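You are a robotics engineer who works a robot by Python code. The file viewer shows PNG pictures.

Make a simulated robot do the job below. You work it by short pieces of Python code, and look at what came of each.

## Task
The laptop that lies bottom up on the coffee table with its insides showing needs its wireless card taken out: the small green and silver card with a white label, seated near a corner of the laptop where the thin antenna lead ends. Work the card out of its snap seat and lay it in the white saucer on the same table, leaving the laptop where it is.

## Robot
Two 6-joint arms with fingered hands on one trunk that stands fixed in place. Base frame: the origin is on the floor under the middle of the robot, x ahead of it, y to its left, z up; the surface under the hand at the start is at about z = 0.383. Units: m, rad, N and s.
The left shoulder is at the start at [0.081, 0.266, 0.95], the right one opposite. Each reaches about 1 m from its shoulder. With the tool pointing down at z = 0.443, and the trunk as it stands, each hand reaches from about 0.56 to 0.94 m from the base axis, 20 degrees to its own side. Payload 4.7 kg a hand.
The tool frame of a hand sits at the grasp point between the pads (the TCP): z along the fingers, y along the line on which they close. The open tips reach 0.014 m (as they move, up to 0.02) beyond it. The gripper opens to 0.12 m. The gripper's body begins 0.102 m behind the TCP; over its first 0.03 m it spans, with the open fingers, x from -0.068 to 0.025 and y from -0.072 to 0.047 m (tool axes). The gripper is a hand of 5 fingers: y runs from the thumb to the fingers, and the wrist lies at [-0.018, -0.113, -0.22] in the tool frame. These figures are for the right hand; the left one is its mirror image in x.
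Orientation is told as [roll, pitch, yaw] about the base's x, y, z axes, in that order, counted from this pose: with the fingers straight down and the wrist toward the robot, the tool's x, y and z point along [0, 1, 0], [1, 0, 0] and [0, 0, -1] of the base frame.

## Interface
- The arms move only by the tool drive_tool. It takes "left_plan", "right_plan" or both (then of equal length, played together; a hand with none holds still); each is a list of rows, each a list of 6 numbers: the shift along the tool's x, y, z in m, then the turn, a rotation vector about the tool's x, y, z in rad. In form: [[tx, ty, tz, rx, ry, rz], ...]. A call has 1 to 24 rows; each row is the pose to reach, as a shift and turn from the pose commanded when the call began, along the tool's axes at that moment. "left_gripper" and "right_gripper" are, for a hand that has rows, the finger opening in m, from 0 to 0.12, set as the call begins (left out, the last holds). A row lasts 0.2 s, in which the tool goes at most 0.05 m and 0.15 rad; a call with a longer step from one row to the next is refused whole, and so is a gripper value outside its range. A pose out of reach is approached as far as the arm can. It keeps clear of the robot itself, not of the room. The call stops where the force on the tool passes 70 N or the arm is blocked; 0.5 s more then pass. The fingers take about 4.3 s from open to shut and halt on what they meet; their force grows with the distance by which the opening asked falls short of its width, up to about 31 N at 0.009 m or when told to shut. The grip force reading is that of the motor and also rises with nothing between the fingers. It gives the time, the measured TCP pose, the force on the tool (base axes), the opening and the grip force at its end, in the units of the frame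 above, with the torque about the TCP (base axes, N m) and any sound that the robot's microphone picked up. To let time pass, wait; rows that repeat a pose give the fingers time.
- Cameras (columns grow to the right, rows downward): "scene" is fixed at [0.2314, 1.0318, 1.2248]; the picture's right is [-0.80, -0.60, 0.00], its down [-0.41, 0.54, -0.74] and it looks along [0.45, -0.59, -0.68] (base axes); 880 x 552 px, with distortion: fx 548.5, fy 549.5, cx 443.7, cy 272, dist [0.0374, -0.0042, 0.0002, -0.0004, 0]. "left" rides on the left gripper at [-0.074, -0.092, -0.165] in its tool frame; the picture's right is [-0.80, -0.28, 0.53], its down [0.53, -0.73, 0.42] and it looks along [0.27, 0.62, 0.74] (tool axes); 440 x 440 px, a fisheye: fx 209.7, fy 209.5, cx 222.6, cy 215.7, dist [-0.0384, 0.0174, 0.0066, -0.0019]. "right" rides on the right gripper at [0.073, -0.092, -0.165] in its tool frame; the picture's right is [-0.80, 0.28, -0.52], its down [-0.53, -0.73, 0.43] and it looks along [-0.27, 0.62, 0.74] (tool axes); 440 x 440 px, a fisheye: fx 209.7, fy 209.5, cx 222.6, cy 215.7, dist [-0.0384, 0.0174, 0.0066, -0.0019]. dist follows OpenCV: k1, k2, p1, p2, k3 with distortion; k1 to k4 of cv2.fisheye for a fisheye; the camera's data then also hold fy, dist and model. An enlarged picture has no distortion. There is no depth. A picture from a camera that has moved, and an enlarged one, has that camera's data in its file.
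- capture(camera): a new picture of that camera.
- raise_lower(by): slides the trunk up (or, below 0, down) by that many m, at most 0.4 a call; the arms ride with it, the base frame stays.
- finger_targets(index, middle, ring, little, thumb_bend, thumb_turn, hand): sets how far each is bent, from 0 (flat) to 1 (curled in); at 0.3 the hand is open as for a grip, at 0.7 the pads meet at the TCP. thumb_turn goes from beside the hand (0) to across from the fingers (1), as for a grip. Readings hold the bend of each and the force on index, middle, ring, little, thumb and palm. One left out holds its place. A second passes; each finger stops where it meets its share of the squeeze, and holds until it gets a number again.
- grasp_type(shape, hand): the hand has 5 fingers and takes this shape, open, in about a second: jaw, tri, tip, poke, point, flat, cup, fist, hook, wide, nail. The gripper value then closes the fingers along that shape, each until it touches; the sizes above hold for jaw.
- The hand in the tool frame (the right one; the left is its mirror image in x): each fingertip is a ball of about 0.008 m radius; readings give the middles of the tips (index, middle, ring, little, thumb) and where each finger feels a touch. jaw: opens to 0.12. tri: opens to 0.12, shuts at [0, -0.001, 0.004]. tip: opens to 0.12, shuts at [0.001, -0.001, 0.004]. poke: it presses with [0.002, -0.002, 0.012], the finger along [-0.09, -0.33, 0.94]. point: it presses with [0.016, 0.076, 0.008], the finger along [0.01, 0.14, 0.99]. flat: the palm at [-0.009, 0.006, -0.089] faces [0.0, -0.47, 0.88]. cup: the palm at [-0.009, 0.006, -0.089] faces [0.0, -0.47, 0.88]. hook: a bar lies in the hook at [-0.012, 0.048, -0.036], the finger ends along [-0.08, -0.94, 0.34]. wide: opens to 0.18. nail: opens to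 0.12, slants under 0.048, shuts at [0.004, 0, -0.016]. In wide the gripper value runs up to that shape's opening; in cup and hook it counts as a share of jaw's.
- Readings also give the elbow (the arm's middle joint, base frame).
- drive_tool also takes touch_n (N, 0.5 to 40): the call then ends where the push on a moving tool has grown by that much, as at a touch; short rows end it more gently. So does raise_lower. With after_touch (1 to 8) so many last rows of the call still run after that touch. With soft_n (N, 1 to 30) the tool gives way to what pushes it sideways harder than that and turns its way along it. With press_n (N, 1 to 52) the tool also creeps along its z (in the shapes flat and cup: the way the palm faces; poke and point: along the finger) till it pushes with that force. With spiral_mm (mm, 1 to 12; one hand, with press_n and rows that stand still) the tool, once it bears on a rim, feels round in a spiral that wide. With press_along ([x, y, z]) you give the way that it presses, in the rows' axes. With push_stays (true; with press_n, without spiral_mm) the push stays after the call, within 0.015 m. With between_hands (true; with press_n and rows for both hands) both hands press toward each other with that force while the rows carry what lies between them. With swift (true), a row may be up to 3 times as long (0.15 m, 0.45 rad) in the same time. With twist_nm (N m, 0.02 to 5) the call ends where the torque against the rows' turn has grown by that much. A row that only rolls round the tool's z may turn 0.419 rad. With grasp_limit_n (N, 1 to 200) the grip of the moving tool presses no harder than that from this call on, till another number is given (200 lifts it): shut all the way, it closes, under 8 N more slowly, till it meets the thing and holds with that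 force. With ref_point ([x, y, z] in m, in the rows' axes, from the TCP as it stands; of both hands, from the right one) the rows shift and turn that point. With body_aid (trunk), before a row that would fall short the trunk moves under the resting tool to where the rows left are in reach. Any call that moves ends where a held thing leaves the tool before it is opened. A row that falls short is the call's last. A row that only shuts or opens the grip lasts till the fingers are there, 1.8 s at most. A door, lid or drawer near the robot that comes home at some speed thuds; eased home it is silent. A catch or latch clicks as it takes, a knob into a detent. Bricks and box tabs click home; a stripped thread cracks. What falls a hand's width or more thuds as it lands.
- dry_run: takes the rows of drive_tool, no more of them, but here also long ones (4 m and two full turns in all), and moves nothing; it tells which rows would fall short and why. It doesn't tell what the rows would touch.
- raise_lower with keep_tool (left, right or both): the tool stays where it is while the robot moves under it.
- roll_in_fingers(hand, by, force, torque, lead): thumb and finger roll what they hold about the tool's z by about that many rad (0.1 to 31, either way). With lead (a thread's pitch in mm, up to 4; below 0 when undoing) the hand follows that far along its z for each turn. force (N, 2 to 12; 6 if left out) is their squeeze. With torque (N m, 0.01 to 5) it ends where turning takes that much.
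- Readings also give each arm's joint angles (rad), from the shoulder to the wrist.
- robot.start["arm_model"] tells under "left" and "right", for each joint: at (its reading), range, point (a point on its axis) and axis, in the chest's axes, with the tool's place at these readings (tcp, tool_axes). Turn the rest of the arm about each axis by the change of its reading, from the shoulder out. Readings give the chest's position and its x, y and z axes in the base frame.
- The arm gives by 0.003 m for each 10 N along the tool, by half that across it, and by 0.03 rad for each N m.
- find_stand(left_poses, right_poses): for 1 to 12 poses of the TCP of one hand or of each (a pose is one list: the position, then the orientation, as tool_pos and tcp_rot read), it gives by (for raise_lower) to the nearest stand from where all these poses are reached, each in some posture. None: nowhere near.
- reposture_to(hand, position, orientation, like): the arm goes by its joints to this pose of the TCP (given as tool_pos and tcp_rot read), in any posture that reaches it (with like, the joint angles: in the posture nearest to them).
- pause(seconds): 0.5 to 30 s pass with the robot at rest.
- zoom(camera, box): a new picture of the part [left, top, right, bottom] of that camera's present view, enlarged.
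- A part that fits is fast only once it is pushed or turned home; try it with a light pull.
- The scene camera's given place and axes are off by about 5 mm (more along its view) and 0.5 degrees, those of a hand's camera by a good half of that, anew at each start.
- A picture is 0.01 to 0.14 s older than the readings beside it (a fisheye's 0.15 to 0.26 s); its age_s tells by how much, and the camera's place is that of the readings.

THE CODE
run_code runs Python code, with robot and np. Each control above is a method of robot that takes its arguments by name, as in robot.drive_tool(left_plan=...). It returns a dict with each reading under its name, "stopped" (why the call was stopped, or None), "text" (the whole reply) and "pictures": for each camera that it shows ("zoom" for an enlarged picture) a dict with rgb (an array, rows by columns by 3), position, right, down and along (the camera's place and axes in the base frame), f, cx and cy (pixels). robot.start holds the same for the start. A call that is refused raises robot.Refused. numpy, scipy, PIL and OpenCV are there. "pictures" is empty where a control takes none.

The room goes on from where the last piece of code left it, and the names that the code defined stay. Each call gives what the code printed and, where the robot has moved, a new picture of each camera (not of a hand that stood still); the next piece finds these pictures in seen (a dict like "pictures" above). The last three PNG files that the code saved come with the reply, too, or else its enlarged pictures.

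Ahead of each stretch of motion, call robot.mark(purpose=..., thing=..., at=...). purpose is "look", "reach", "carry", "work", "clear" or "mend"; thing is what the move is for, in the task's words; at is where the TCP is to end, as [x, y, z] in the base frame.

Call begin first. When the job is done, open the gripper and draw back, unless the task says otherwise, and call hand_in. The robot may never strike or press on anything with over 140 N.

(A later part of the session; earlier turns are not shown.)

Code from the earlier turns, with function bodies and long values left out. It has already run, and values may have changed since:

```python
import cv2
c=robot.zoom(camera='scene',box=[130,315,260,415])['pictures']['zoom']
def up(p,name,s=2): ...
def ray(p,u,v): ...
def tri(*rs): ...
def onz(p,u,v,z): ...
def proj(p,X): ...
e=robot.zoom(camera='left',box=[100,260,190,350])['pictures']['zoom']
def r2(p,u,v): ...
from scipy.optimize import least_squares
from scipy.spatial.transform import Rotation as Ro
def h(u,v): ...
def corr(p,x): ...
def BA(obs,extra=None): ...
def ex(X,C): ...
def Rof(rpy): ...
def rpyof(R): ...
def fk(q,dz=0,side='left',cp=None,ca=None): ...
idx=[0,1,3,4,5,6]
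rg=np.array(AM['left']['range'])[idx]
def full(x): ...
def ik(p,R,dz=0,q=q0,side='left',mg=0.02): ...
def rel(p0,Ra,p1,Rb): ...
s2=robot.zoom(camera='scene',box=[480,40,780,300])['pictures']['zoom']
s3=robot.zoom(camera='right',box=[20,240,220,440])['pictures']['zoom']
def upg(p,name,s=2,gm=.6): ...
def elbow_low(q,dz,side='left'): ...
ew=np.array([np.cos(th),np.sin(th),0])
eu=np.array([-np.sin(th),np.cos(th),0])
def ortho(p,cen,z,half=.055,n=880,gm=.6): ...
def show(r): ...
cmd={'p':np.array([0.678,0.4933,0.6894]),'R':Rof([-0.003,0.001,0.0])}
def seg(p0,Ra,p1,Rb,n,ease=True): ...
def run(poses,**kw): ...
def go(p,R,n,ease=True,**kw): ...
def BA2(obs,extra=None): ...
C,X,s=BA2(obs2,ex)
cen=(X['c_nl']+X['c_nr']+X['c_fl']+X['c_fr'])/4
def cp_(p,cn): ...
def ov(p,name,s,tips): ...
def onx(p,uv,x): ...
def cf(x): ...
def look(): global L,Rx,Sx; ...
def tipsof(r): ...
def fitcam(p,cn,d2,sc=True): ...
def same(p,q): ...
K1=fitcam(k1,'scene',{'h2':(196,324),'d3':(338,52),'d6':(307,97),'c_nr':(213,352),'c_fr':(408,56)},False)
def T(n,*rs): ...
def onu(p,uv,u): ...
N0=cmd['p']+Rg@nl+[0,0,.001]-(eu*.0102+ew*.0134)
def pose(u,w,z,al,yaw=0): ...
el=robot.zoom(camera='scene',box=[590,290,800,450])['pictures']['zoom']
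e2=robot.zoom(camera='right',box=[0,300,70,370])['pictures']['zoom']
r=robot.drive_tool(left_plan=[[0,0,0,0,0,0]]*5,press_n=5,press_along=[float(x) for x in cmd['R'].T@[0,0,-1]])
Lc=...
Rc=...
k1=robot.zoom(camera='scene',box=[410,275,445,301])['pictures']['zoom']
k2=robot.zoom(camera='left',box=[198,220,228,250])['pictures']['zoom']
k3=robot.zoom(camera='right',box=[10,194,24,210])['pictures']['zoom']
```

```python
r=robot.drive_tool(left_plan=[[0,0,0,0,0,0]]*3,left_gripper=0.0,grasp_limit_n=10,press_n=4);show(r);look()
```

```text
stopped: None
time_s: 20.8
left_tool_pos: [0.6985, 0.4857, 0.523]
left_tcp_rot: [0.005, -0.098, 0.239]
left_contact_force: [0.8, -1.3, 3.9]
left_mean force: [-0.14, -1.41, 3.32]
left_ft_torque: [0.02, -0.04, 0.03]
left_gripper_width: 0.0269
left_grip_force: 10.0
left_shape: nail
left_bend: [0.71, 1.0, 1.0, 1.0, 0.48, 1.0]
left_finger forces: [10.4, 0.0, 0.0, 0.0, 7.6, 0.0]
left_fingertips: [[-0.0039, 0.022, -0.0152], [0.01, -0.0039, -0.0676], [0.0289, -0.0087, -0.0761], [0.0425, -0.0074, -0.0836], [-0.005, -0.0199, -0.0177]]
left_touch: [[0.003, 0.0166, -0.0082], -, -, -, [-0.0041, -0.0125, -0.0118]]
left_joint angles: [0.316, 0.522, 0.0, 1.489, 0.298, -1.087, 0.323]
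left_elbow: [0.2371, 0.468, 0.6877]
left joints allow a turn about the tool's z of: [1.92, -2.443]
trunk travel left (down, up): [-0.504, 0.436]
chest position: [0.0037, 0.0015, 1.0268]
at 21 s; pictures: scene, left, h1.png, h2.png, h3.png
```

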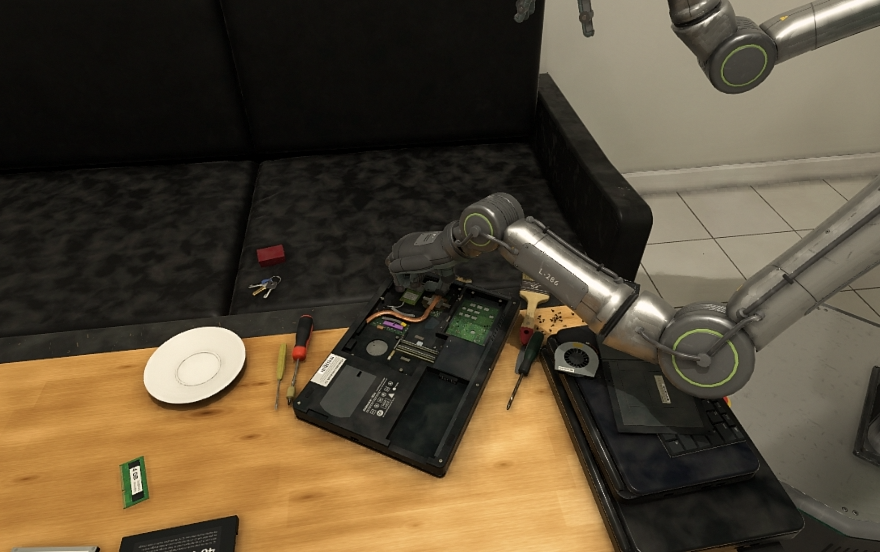

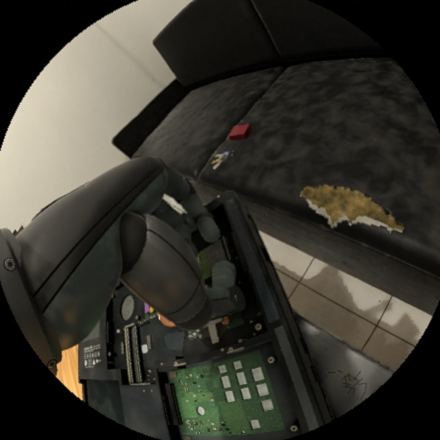

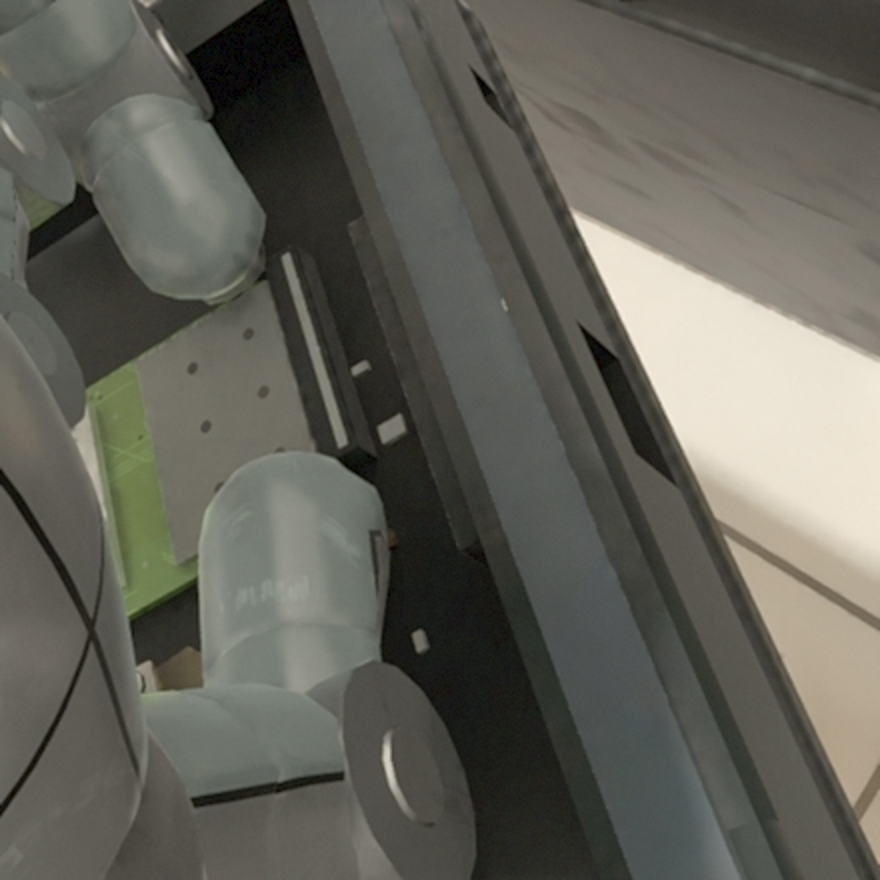

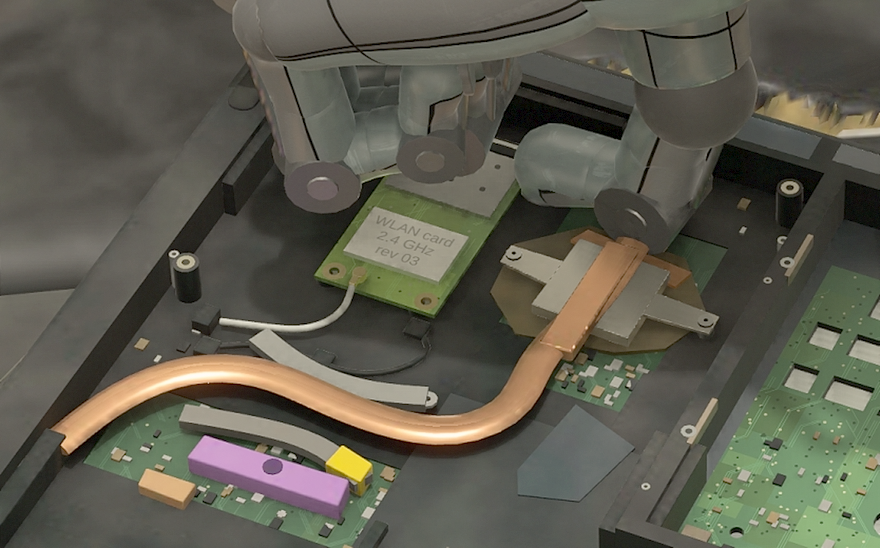

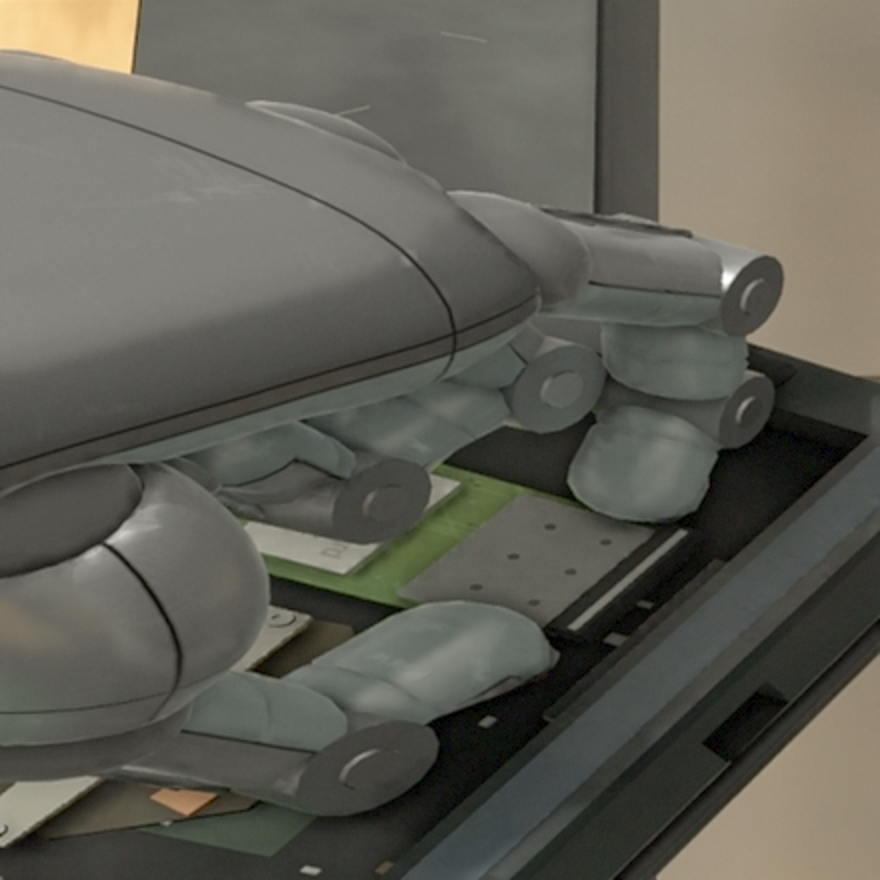

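```python
r5=r
cmd['p']=np.array(r['left_tool_pos'])-[0,0,.001];cmd['R']=Rof(r['left_tcp_rot'])
robot.mark(purpose='work',thing='wireless card',at=[float(x) for x in cmd['p']+[0,0,.012]])
r=go(cmd['p']+[0,0,.004],cmd['R'],5,False,grasp_limit_n=14);look()
```

```text
stopped: None
time_s: 22.4
left_tool_pos: [0.6983, 0.4858, 0.5235]
left_tcp_rot: [0.004, -0.093, 0.242]
left_contact_force: [0.8, -0.9, -0.2]
left_ft_torque: [0.03, 0.1, 0.04]
left_gripper_width: 0.026
left_grip_force: 9.4
left_shape: nail
left_bend: [0.71, 1.0, 1.0, 1.0, 0.48, 1.0]
left_finger forces: [7.4, 0.0, 0.1, 0.0, 6.9, 0.0]
left_fingertips: [[-0.0024, 0.0232, -0.0148], [0.0099, -0.0017, -0.0701], [0.0298, -0.005, -0.0772], [0.0441, -0.0062, -0.0845], [-0.0037, -0.0195, -0.0161]]
left_touch: [[0.0032, 0.0174, -0.0073], -, -, -, [-0.0036, -0.013, -0.0105]]
left_joint angles: [0.316, 0.524, 0.0, 1.492, 0.298, -1.096, 0.325]
left_elbow: [0.2365, 0.4696, 0.6876]
left joints allow a turn about the tool's z of: [1.92, -2.443]
trunk travel left (down, up): [-0.504, 0.436]
chest position: [0.0047, 0.0007, 1.0274]
at 22 s; pictures: scene, h1.png, h2.png, h3.png
```

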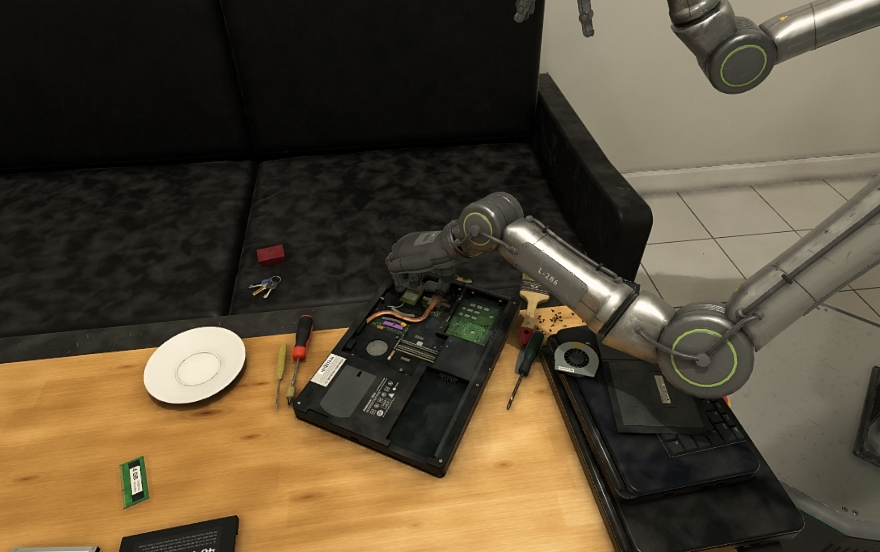

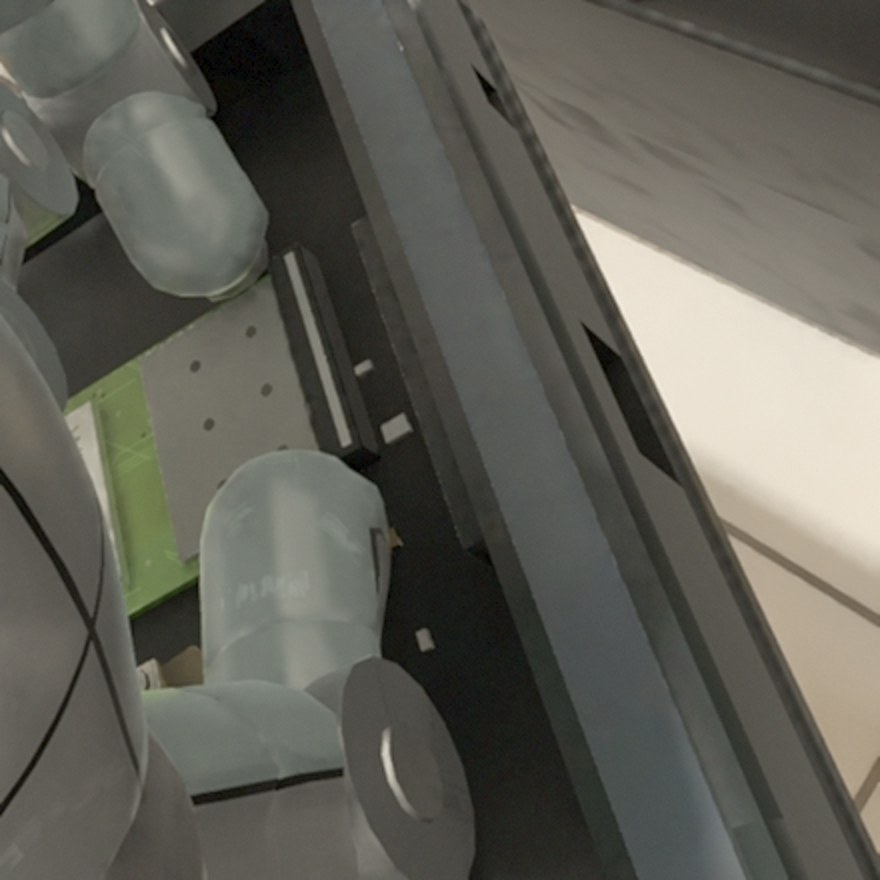

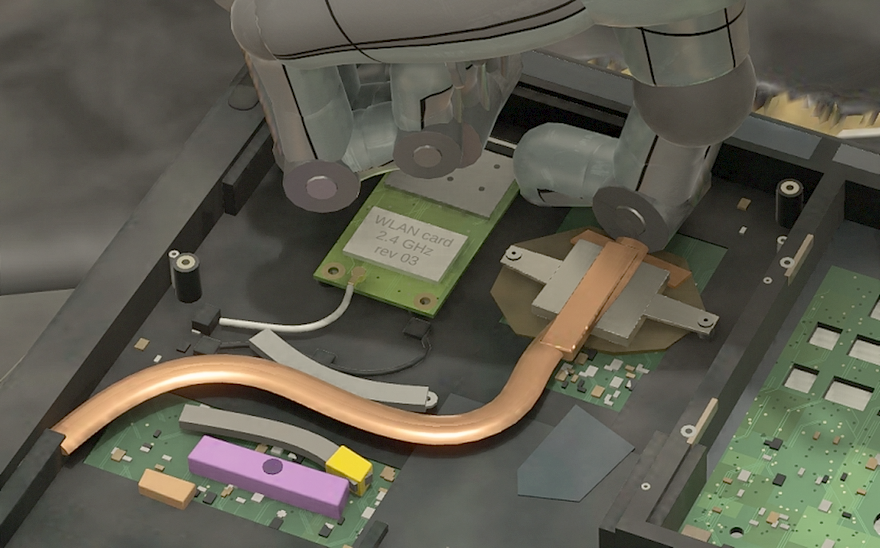

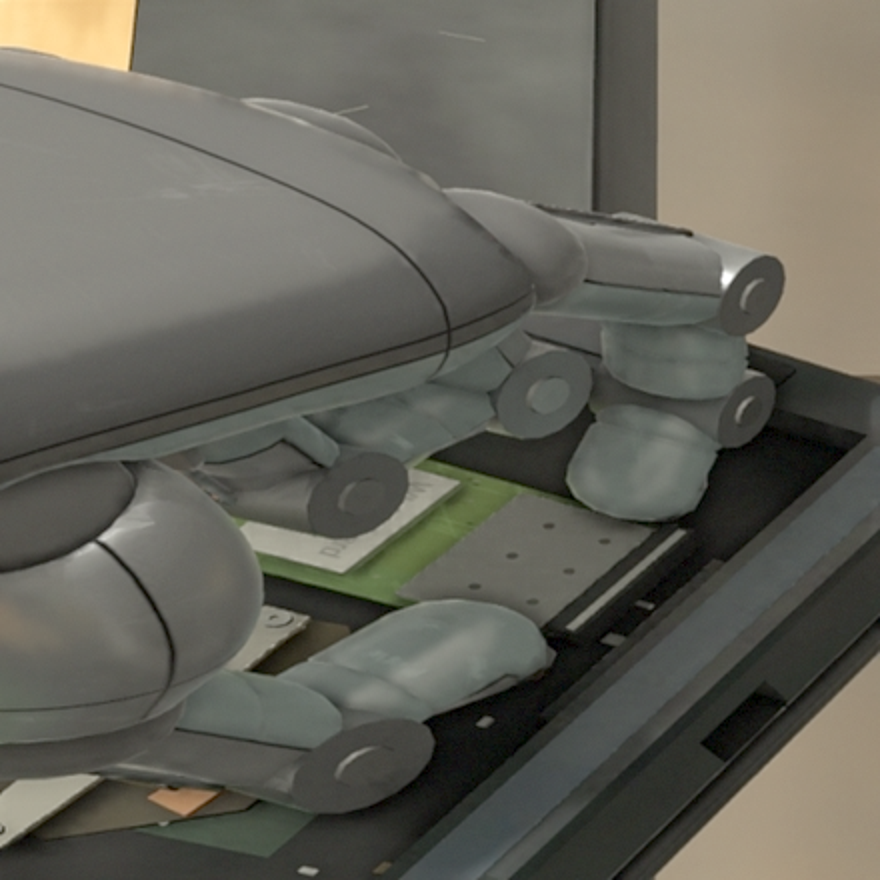

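```python
r=go(cmd['p']+[0,0,.007],cmd['R'],7,False);look()
```

```text
stopped: None
time_s: 24.2
left_tool_pos: [0.6974, 0.4862, 0.5316]
left_tcp_rot: [0.005, -0.095, 0.24]
left_contact_force: [-0.1, -0.1, -0.1]
left_ft_torque: [-0.02, 0.01, -0.04]
left_gripper_width: 0.0263
left_grip_force: 7.0
left_shape: nail
left_bend: [0.72, 1.0, 1.0, 1.0, 0.48, 1.0]
left_finger forces: [4.1, 0.0, 0.0, 0.0, 7.7, 0.1]
left_fingertips: [[-0.003, 0.0212, -0.0149], [0.0099, -0.0017, -0.0701], [0.0298, -0.005, -0.0772], [0.0441, -0.0062, -0.0845], [-0.0027, -0.0208, -0.016]]
left_touch: [[0.0022, 0.015, -0.0091], -, -, -, [-0.0026, -0.0139, -0.0093]]
left_joint angles: [0.318, 0.532, 0.0, 1.513, 0.305, -1.114, 0.328]
left_elbow: [0.2354, 0.4723, 0.6887]
left joints allow a turn about the tool's z of: [1.92, -2.443]
trunk travel left (down, up): [-0.504, 0.436]
chest position: [0.0046, 0.0008, 1.0274]
heard: pop
at 24 s; pictures: scene, left, h1.png, h2.png, h3.png
```

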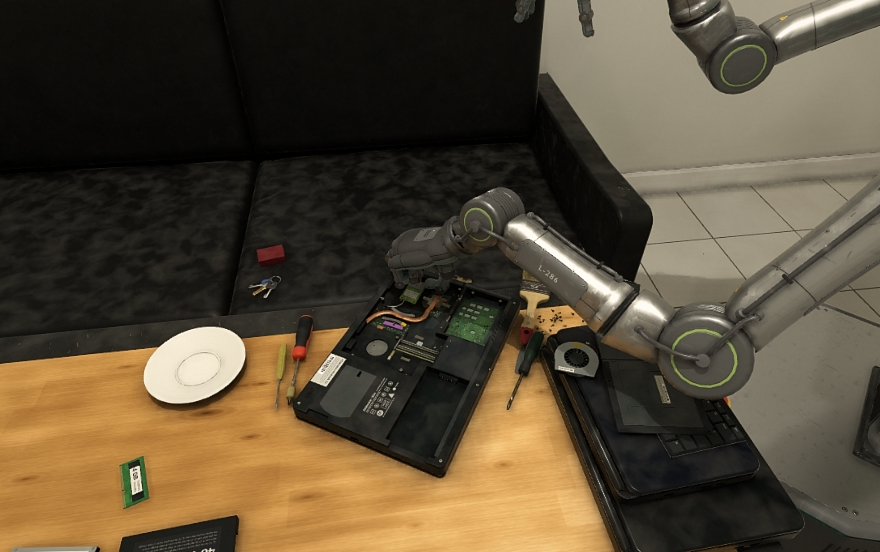

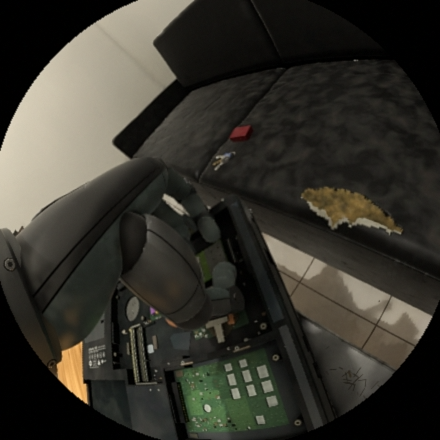

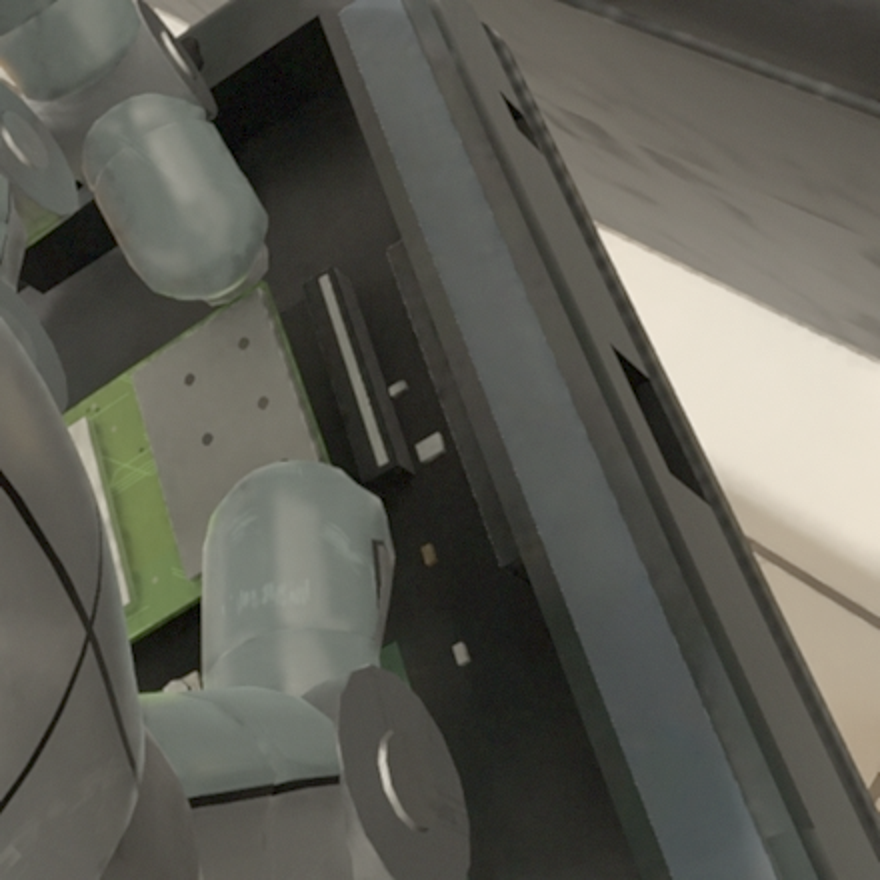

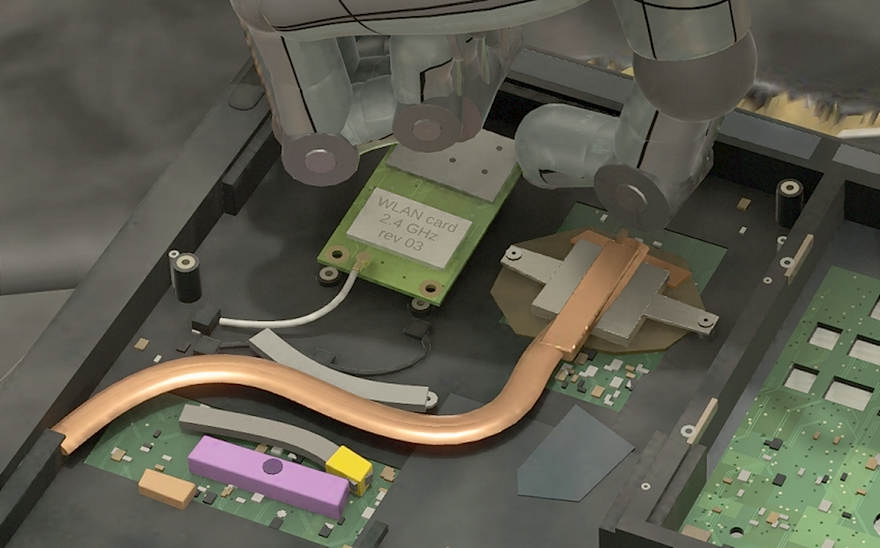

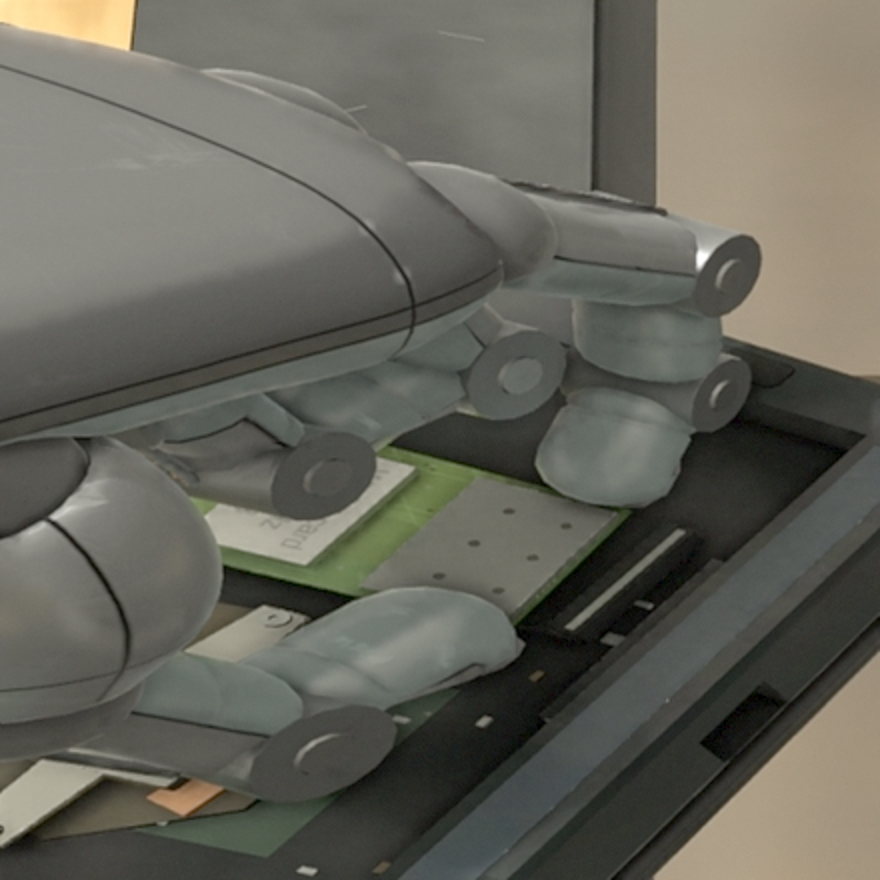

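```python
r6=r
k1=robot.zoom(camera='scene',box=[380,290,420,320])['pictures']['zoom'];upg(k1,'k1.png',1)
lead=np.array([(72,226),(75,270),(81,320),(95,362),(120,395),(160,410),(195,402),(222,393)])
print('lead length mm',np.linalg.norm(np.diff(lead,axis=0),axis=1).sum()/8)
gp=np.array([-.002,0,-.009])
def moved(du,dw,dz,roll,yaw,base=None):
    p,R=base or (cmd['p'],cmd['R'])
    R2=Ro.from_rotvec([0,0,np.radians(yaw)]).as_matrix()@Ro.from_rotvec(ew*np.radians(roll)).as_matrix()@R
    return p+R@gp+(eu*du+ew*dw+np.array([0,0,dz]))/1000-R2@gp,R2
qn=np.array(r['left_joint angles'])
for m in ((0,0,0,0,0),(-14,18,9,-10,0),(-8,-2,9,-10,-15),(-12,10,9,-10,-6)):
    q,er=ik(*moved(*m),.08,qn);print(m,q,elbow_low(q,.08),moved(*m)[1][:,0])
```

```text
lead length mm 35.90205019148979
(0, 0, 0, 0, 0) [ 0.3229  0.5301  0.      1.493   0.3064 -1.102   0.3225] (array([0.2402, 0.4722, 0.6903]), np.float64(0.6109733839801347)) [-0.2372  0.9714  0.005 ]
(-14, 18, 9, -10, 0) [ 0.3544  0.5668  0.      1.4155  0.4974 -1.0216  0.3392] (array([0.2516, 0.484 , 0.7035]), np.float64(0.6236747871022731)) [-0.2338  0.9575 -0.1687]
(-8, -2, 9, -10, -15) [ 0.3325  0.6334  0.      1.3849  0.7984 -0.9979 -0.0059] (array([0.2401, 0.5088, 0.7155]), np.float64(0.6347696156694551)) [ 0.022   0.9854 -0.1687]
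(-12, 10, 9, -10, -6) [ 0.3428  0.5944  0.      1.4085  0.6167 -1.005   0.2058] (array([0.2459, 0.4945, 0.7078]), np.float64(0.6275830485605223)) [-0.1324  0.9767 -0.1687]
at 24 s; pictures: k1.png
```

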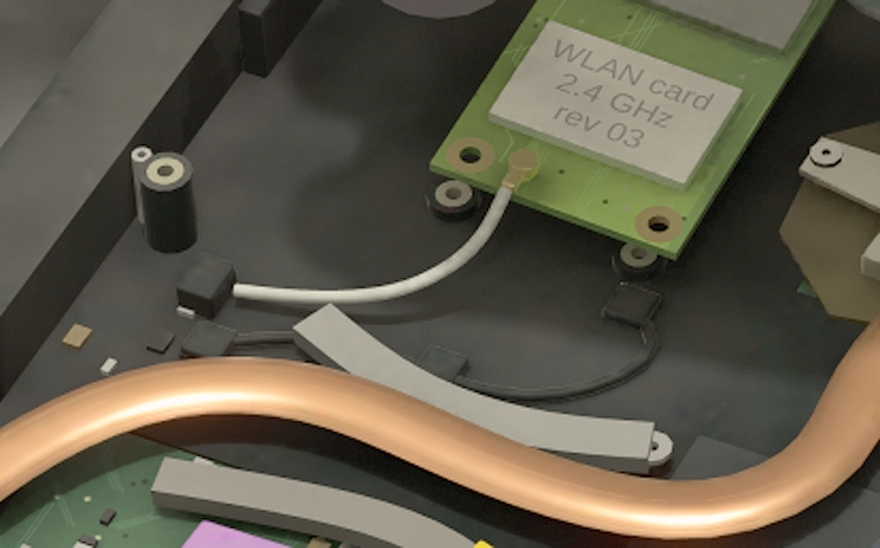

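```python
base6=(cmd['p'].copy(),cmd['R'].copy())
path=[moved(*m,base=base6) for m in ((0,1,2.5,-1.5,-.5),(-1,3.5,5.5,-4,-2),(-3,6.5,7.5,-7,-4),(-5.5,9,8.3,-9,-5.5),(-8,10,8.6,-10,-6),(-10,10.2,8.8,-10,-6))]
path+=[moved(-11-.94*k,10.1-.23*k,8.9+.25*k,-10,-6,base=base6) for k in range(0,5)]
robot.mark(purpose='work',thing='wireless card',at=[float(x) for x in path[-1][0]])
r=run(path,touch_n=2.5);look()
```

```text
stopped: None
time_s: 26.7
left_tool_pos: [0.7096, 0.473, 0.5415]
left_tcp_rot: [-0.176, -0.095, 0.157]
left_contact_force: [0.2, 0.3, -0.1]
left_ft_torque: [0.01, 0.02, -0.01]
left_gripper_width: 0.0257
left_grip_force: 6.4
left_shape: nail
left_bend: [0.71, 1.0, 1.0, 1.0, 0.48, 1.0]
left_finger forces: [4.1, 0.0, 0.0, 0.0, 6.2, 0.0]
left_fingertips: [[-0.0025, 0.0225, -0.0148], [0.0099, -0.0017, -0.0701], [0.0298, -0.005, -0.0772], [0.0441, -0.0062, -0.0845], [-0.0032, -0.0194, -0.017]]
left_touch: [[0.0032, 0.0155, -0.0085], -, -, -, [-0.0025, -0.0137, -0.0107]]
left_joint angles: [0.335, 0.593, 0.0, 1.438, 0.606, -1.018, 0.229]
left_elbow: [0.2422, 0.4958, 0.7066]
left joints allow a turn about the tool's z of: [1.571, -2.443]
trunk travel left (down, up): [-0.504, 0.436]
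chest position: [0.0046, 0.0009, 1.0274]
at 27 s; pictures: scene, left, h1.png, h2.png, h3.png
```

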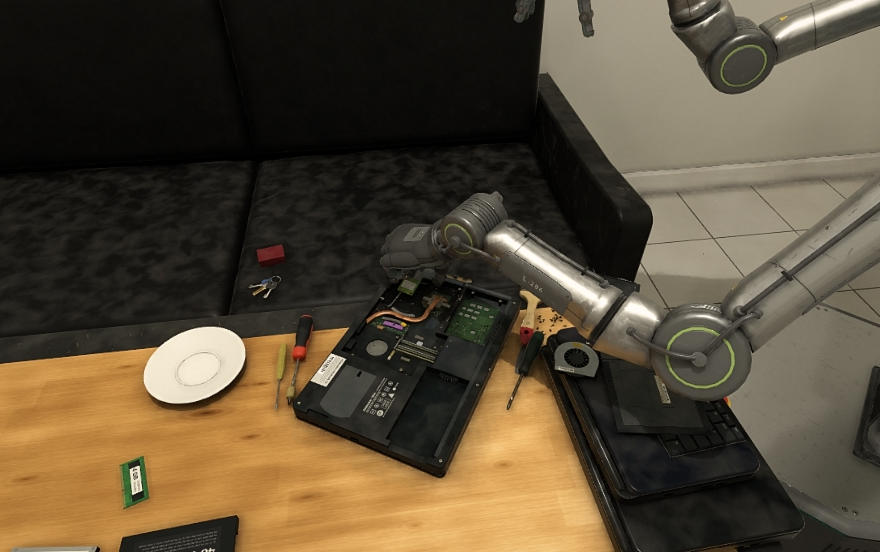

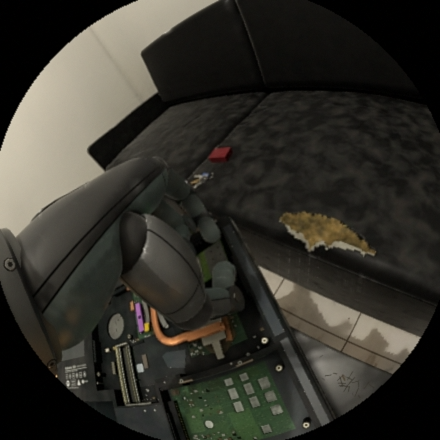

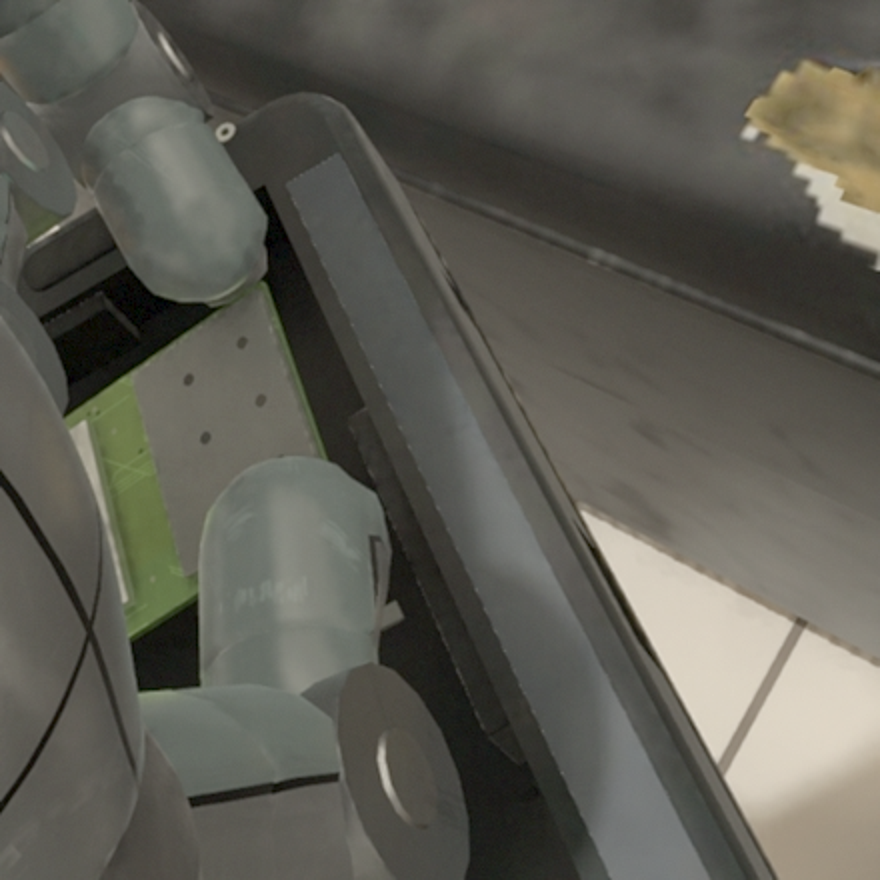

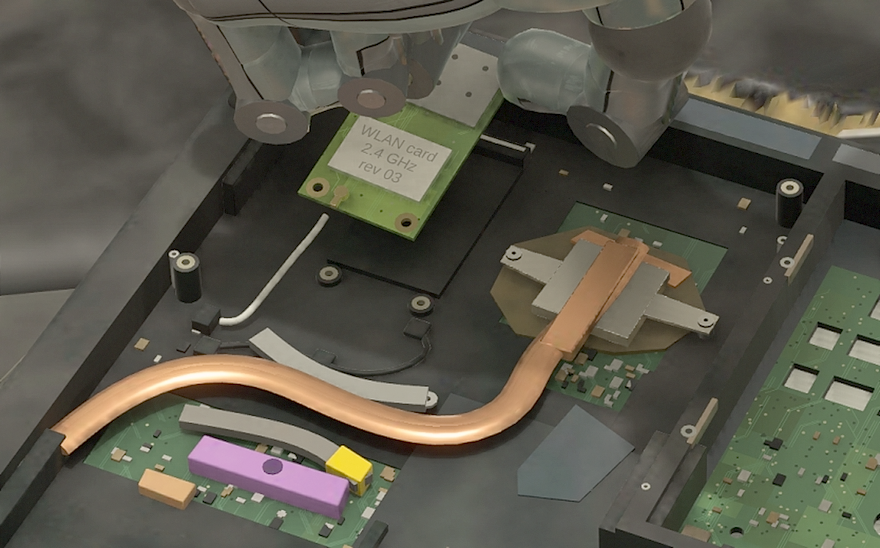

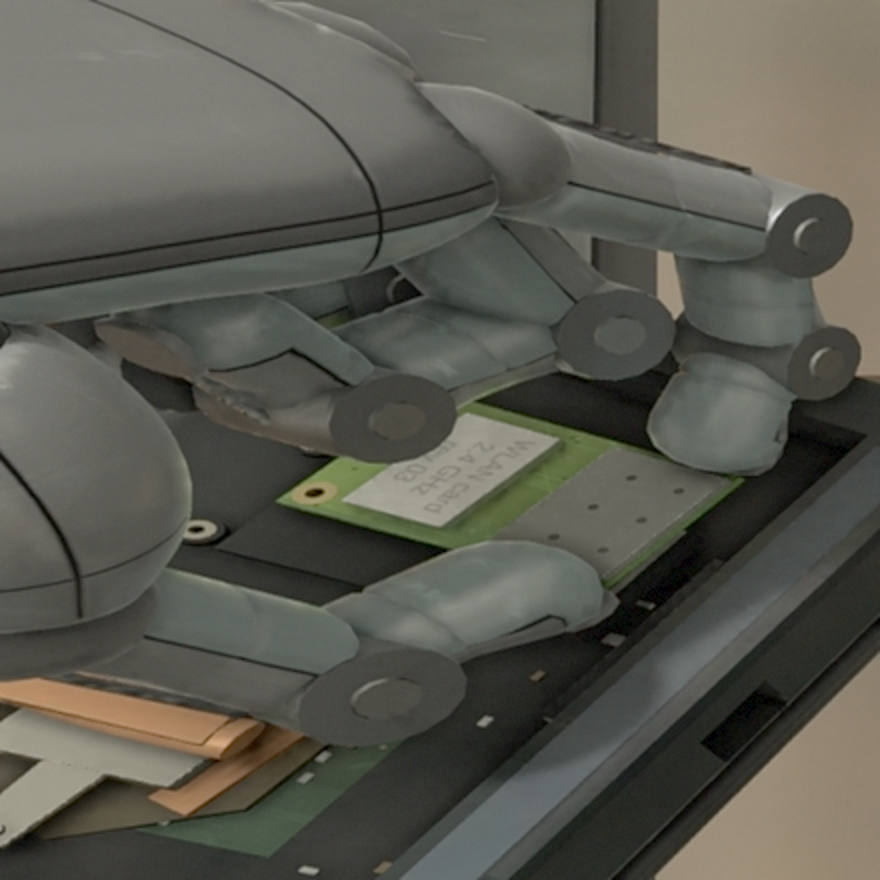

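```python
r7=r
print('offset',N0-cen)
cc=corr(c,C['scene']);ee=cp_(e,'left')
im=c['rgb'].astype(int);m=((im[...,2]>140)&(im[...,0]>150)).astype('uint8')
cn=max(cv2.findContours(m,cv2.RETR_EXTERNAL,cv2.CHAIN_APPROX_NONE)[0],key=len)[::20,0]
ep=[(358,190),(364,240),(385,280),(428,296),(470,286),(505,262)]
def res(x):
    return [np.linalg.norm(onz(cc,*p,x[2])[:2]-x[:2])-x[3] for p in cn]+[np.linalg.norm(onz(ee,*h(*p),x[2])[:2]-x[:2])-x[3] for p in ep]
s=least_squares(res,[.86,.83,.535,.07]);rim=s.x;print('rim',rim,np.abs(s.fun).max())
ring=[(345,316),(360,272),(400,234),(445,213),(490,208),(535,217),(560,240),(565,270),(548,315),(505,355),(455,378),(410,381),(370,368),(350,345)]
s=least_squares(lambda x:[np.linalg.norm(onz(cc,*p,x[0])[:2]-rim[:2])-x[1] for p in ring],[.525,.03]);print('ring',s.x,np.abs(s.fun).max());ringz=s.x
# card pose in the tool frame from the left camera + scene
Lc=corr(L,C['left']);Sc=same(Sx,K1)
def res(x):
    Rm=Ro.from_rotvec(x[3:]).as_matrix();o=[]
    for k,v in {'d1':(241,342),'d4':(188,379),'c_fl':(265,280)}.items(): o+=list((proj(Lc,cen+x[:3]+Rm@(X[k]-cen))-h(*v))*.3)
    for k,v in {'c_nl':(297,194),'c_nr':(414,238),'h1':(317,187),'h2':(406,222),'d3':(484,68),'d6':(468,94),'l1':(359,115),'l2':(451,150)}.items(): o+=list(proj(Sc,cen+x[:3]+Rm@(X[k]-cen))-v)
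    return o
s=least_squares(res,np.r_[.01,-.01,.015,-.17,0,-.1]);Rm=Ro.from_rotvec(s.x[3:]).as_matrix()
print(s.x,np.abs(s.fun).max())
cardc=cmd['R'].T@(N0+s.x[:3]-cmd['p']);cardR=cmd['R'].T@Rm@np.array([eu,ew,[0,0,1]]).T
print(cardc,cardR)
```

```text
offset [ 0.0018  0.001  -0.0072]
rim [0.8656 0.8239 0.5375 0.0744] 0.0006265011914728391
ring [0.523  0.0309] 0.0009883864359721793
[ 0.0112 -0.011   0.0129 -0.196  -0.0514 -0.0614] 1.4744761686094534
[ 0.0195 -0.0015 -0.0067] [[ 0.9986  0.0415  0.0323]
 [-0.0439  0.9959  0.0796]
 [ 0.0288  0.0809 -0.9963]]
at 27 s; pictures: none, as the robot has not moved
```

```python
from scipy.optimize import minimize
off=N0-cen
SC=np.r_[rim[:2]+off[:2],ringz[0]+off[2]];ZT=.5175+off[2]
prof=np.array([[0,0],[.031,0],[.033,.002],[.036,.0015],[.05,.005],[.062,.0095],[.071,.0145],[.0744,.0145]])
pr_r=np.linspace(0,.0744,150);pr_z=np.interp(pr_r,*prof.T)
def gap(p,rad=0):
    rr=np.linalg.norm(p[:2]-SC[:2]);z=p[2]-SC[2]
    if rad==0: return z-np.interp(rr,*prof.T)
    dmin=np.hypot(pr_r-rr,pr_z-z).min()
    if rr<.0744 and z<np.interp(rr,*prof.T): dmin=-dmin
    return min(dmin,p[2]-ZT)-rad
sph=[((-.003,-.020,-.0165),.010),((-.006,-.047,-.024),.0105),((.002,-.047,-.024),.0105),((-.002,-.034,-.02),.0095),((-.0025,.022,-.015),.009),((0,-.05,-.065),.015),((.044,-.006,-.06),.012),((.05,.03,-.05),.012)]
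cor=[cardc+cardR@np.array([i*.0255,j*.015,-.001]) for i in(-1,1) for j in(-1,1)]
# model offset: commanded pose minus FK at the present joints
q7=np.array(r7['left_joint angles']);fo=cmd['p']-fk(q7,.08)[0];print('fk off',fo)
def state(x):
    q=full(x[:6]);p,R,_=fk(q,x[6]);return q,p+fo,R
def plan(maxr,wl):
    def cost(x):
        q,p,R=state(x);return 100*(gap(p+R@cardc)+wl*min(gap(p+R@k) for k in cor))
    def cons(x):
        q,p,R=state(x)
        return 100*np.array([gap(p+R@np.array(s_),rad) for s_,rad in sph]+[gap(p+R@k) for k in cor]+[maxr-np.linalg.norm((p+R@cardc-SC)[:2]),elbow_low(q,x[6])[1]-.625,(q[3]-.3)*.1])
    q,_=ik(SC+[0,-.02,.02],Rof([-.3,-.5,.7]),-.13)
    s=minimize(cost,np.r_[q[idx],-.13],constraints={'type':'ineq','fun':cons},bounds=[tuple(v) for v in rg]+[(-.18,0)],method='SLSQP',options={'maxiter':300})
    q,p,R=state(s.x)
    print(maxr,wl,s.success,'dz',round(s.x[6],3),'q',q,'\n  p',p,'rpy',np.degrees(rpyof(R)),'card c',p+R@cardc-SC,'corners',np.array([gap(p+R@k) for k in cor]),'tilt',np.degrees(np.arccos((R@cardR)[2,2])),'elbow',elbow_low(q,s.x[6]),'\n  sph',np.array([gap(p+R@np.array(s_),rad) for s_,rad in sph]))
    return s.x
sols={(m_,w_):plan(m_,w_) for m_ in (.01,.02,.03) for w_ in (0,.5)}
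```

```text
fk off [ 0.0025  0.002  -0.0037]
0.01 0 True dz -0.153 q [ 1.0101  0.821   0.      0.3     0.1274 -0.3982  0.9449] 
  p [0.8792 0.8088 0.5375] rpy [-28.8433 -24.0276  65.1137] card c [-0.0066 -0.0075  0.0179] corners [ 0.0227  0.0342 -0.      0.0097] tilt 35.380432514359846 elbow (array([0.4202, 0.516 , 0.7046]), np.float64(0.6249999988704862)) 
  sph [ 0.0157  0.0019 -0.      0.0093  0.0348  0.0242  0.0241  0.0303]
0.01 0.5 True dz -0.157 q [ 1.0172  0.8244  0.      0.3     0.1187 -0.4107  0.8747] 
  p [0.8766 0.8118 0.5369] rpy [-24.6141 -25.4901  62.0551] card c [-0.0092 -0.004   0.0186] corners [0.0232 0.0336 0.     0.0123] tilt 32.883358207340166 elbow (array([0.4209, 0.5164, 0.7046]), np.float64(0.6250000000059229)) 
  sph [0.0152 0.0016 0.     0.009  0.0348 0.0236 0.0269 0.0335]
0.02 0 True dz -0.178 q [ 1.0656  0.8466  0.      0.3     0.215  -0.5358  0.7711] 
  p [0.8729 0.8077 0.5352] rpy [-23.059  -20.7896  61.641 ] card c [-0.013  -0.0082  0.0175] corners [ 0.0212  0.031  -0.      0.0103] tilt 29.131733289519655 elbow (array([0.4249, 0.5184, 0.7043]), np.float64(0.6249999999785351)) 
  sph [ 0.0148  0.0018 -0.      0.0089  0.032   0.0287  0.0279  0.0321]
0.02 0.5 True dz -0.178 q [ 1.0655  0.8467  0.      0.3     0.2157 -0.5355  0.7704] 
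  p [0.8729 0.8077 0.5352] rpy [-23.0657 -20.7902  61.6254] card c [-0.013  -0.0082  0.0175] corners [ 0.0212  0.031  -0.      0.0103] tilt 29.13737531246251 elbow (array([0.4248, 0.5184, 0.7043]), np.float64(0.6249999991640321)) 
  sph [0.0148 0.0018 0.     0.0089 0.0321 0.0287 0.0279 0.0321]
0.03 0 True dz -0.18 q [ 1.0859  0.8563  0.      0.3     0.4088 -0.6095  0.4489] 
  p [0.8716 0.7861 0.5316] rpy [-16.777  -18.2055  50.8337] card c [-0.0128 -0.0271  0.0161] corners [ 0.0129  0.0249 -0.      0.0106] tilt 22.74714672859342 elbow (array([0.4261, 0.5193, 0.7112]), np.float64(0.6320663265364713)) 
  sph [ 0.0059  0.0035 -0.     -0.      0.0264  0.0342  0.0323  0.0416]
0.03 0.5 True dz -0.18 q [ 1.0859  0.8563  0.      0.3     0.409  -0.6094  0.4488] 
  p [0.8716 0.7861 0.5316] rpy [-16.7823 -18.2074  50.8313] card c [-0.0128 -0.0271  0.0161] corners [0.0129 0.0249 0.     0.0106] tilt 22.752356571005077 elbow (array([0.4261, 0.5193, 0.7112]), np.float64(0.6320598617630444)) 
  sph [0.0059 0.0035 0.     0.     0.0264 0.0342 0.0323 0.0416]
at 27 s; pictures: none, as the robot has not moved
```

```python
S2=corr(s2,C['scene']);S3=corr(s3,C['right'])
def plane(r_a,r_b): n=np.cross(r_a[1],r_b[1]);n/=np.linalg.norm(n);return n,n@r_a[0]
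n1_,d1_=plane(ray(S2,268,70),ray(S2,470,334));n2_,d2_=plane(r2(S3,878,380),r2(S3,600,620))
for xx in (.45,.5,.6): print('armrest edge',np.linalg.solve(np.array([n1_,n2_,[1,0,0]]),[d1_,d2_,xx]))
DZ=-.16
Rp=Rof(np.radians([-26,-22.5,62]));Pp=np.array([.873,.803,.535])
print('card',Pp+Rp@cardc-SC,[round(gap(Pp+Rp@k),4) for k in cor],[round(gap(Pp+Rp@np.array(s_),rad),4) for s_,rad in sph])
q,er=ik(Pp-fo,Rp,DZ);print(q,er,elbow_low(q,DZ))
for M in ([.82,.765,.65],[.83,.77,.68],[.84,.78,.70],[.81,.755,.63]):
    for dz in (.08,0,-.08,DZ):
        q,er=ik(np.array(M)-fo,Rp,dz,q);print(M,dz,q,round(er,4),elbow_low(q,dz))
```

```text
armrest edge [0.45   0.0368 0.5694]
armrest edge [ 0.5    -0.0283  0.5539]
armrest edge [ 0.6    -0.1586  0.5229]
card [-0.0127 -0.0127  0.0163] [np.float64(0.0201), np.float64(0.0313), np.float64(-0.0026), np.float64(0.0086)] [np.float64(0.0126), np.float64(-0.0014), np.float64(-0.004), np.float64(0.0057), np.float64(0.0321), np.float64(0.0263), np.float64(0.0236), np.float64(0.0301)]
[ 0.9651  0.8374  0.      0.4233  0.2178 -0.5144  0.8488] 4.207465392410913e-09 (array([0.4088, 0.5258, 0.687 ]), np.float64(0.6069244147122376))
[0.82, 0.765, 0.65] 0.08 [ 0.6245  0.7647  0.      0.7924  0.0427 -0.5638  1.1607] 0.0 (array([0.333 , 0.5335, 0.8101]), np.float64(0.7290052168981137))
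[0.82, 0.765, 0.65] 0 [ 0.6295  0.8405  0.      0.9729  0.1426 -0.7526  1.1071] 0.0 (array([0.3254, 0.5565, 0.7518]), np.float64(0.6704586386723445))
[0.82, 0.765, 0.65] -0.08 [ 0.6791  0.9126  0.      1.0715  0.2216 -0.9014  1.0606] 0.0 (array([0.3291, 0.5734, 0.7043]), np.float64(0.6229058929424655))
[0.82, 0.765, 0.65] -0.16 [ 0.7651  0.9745  0.      1.1103  0.2842 -1.0242  1.0057] 0.0 (array([0.3403, 0.5833, 0.6636]), np.float64(0.5822695893938031))
[0.83, 0.77, 0.68] 0.08 [ 0.6654  0.7865  0.      0.7873  0.0856 -0.5969  1.1122] 0.0 (array([0.3428, 0.5371, 0.8263]), np.float64(0.7451413620312481))
[0.83, 0.77, 0.68] 0 [ 0.6828  0.8591  0.      0.9458  0.1732 -0.776   1.0636] 0.0 (array([0.3381, 0.5578, 0.7702]), np.float64(0.6889238040458886))
[0.83, 0.77, 0.68] -0.08 [ 0.744   0.9255  0.      1.0255  0.2425 -0.9171  1.0143] 0.0 (array([0.3439, 0.5719, 0.7245]), np.float64(0.6431164576421853))
[0.83, 0.77, 0.68] -0.16 [ 0.8424  0.9797  0.      1.0448  0.2929 -1.0321  0.9534] 0.0 (array([0.3565, 0.5784, 0.6856]), np.float64(0.6044019247184167))
[0.84, 0.78, 0.7] 0.08 [ 0.7226  0.8013  0.      0.7185  0.1224 -0.5817  1.0562] 0.0 (array([0.3572, 0.5371, 0.8454]), np.float64(0.7643690199924891))
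[0.84, 0.78, 0.7] 0 [ 0.7429  0.8705  0.      0.8735  0.1995 -0.7608  1.0121] 0.0 (array([0.3525, 0.5563, 0.7891]), np.float64(0.7078773207277558))
[0.84, 0.78, 0.7] -0.08 [ 0.8102  0.9319  0.      0.9436  0.2589 -0.8986  0.9613] 0.0 (array([0.3586, 0.5681, 0.744 ]), np.float64(0.6627290521851164))
[0.84, 0.78, 0.7] -0.16 [ 0.9171  0.9799  0.      0.9493  0.2974 -1.0078  0.8963] 0.0 (array([0.3715, 0.5719, 0.7066]), np.float64(0.6256898573352463))
[0.81, 0.755, 0.63] 0.08 [ 0.578   0.7466  0.      0.84    0.0005 -0.5692  1.2117] 0.0 (array([0.3202, 0.5312, 0.794 ]), np.float64(0.7128968531853881))
[0.81, 0.755, 0.63] 0 [ 0.5794  0.825   0.      1.0266  0.1104 -0.7592  1.1522] 0.0 (array([0.3121, 0.5555, 0.7356]), np.float64(0.6541981739013053))
[0.81, 0.755, 0.63] -0.08 [ 0.6235  0.9013  0.      1.1344  0.1976 -0.9112  1.1066] 0.0 (array([0.3154, 0.5744, 0.6877]), np.float64(0.6062722618249532))
[0.81, 0.755, 0.63] -0.16 [ 0.7025  0.9693  0.      1.1842  0.2697 -1.0378  1.0559] 0.0 (array([0.326 , 0.5868, 0.6464]), np.float64(0.5650461347265168))
at 27 s; pictures: none, as the robot has not moved
```

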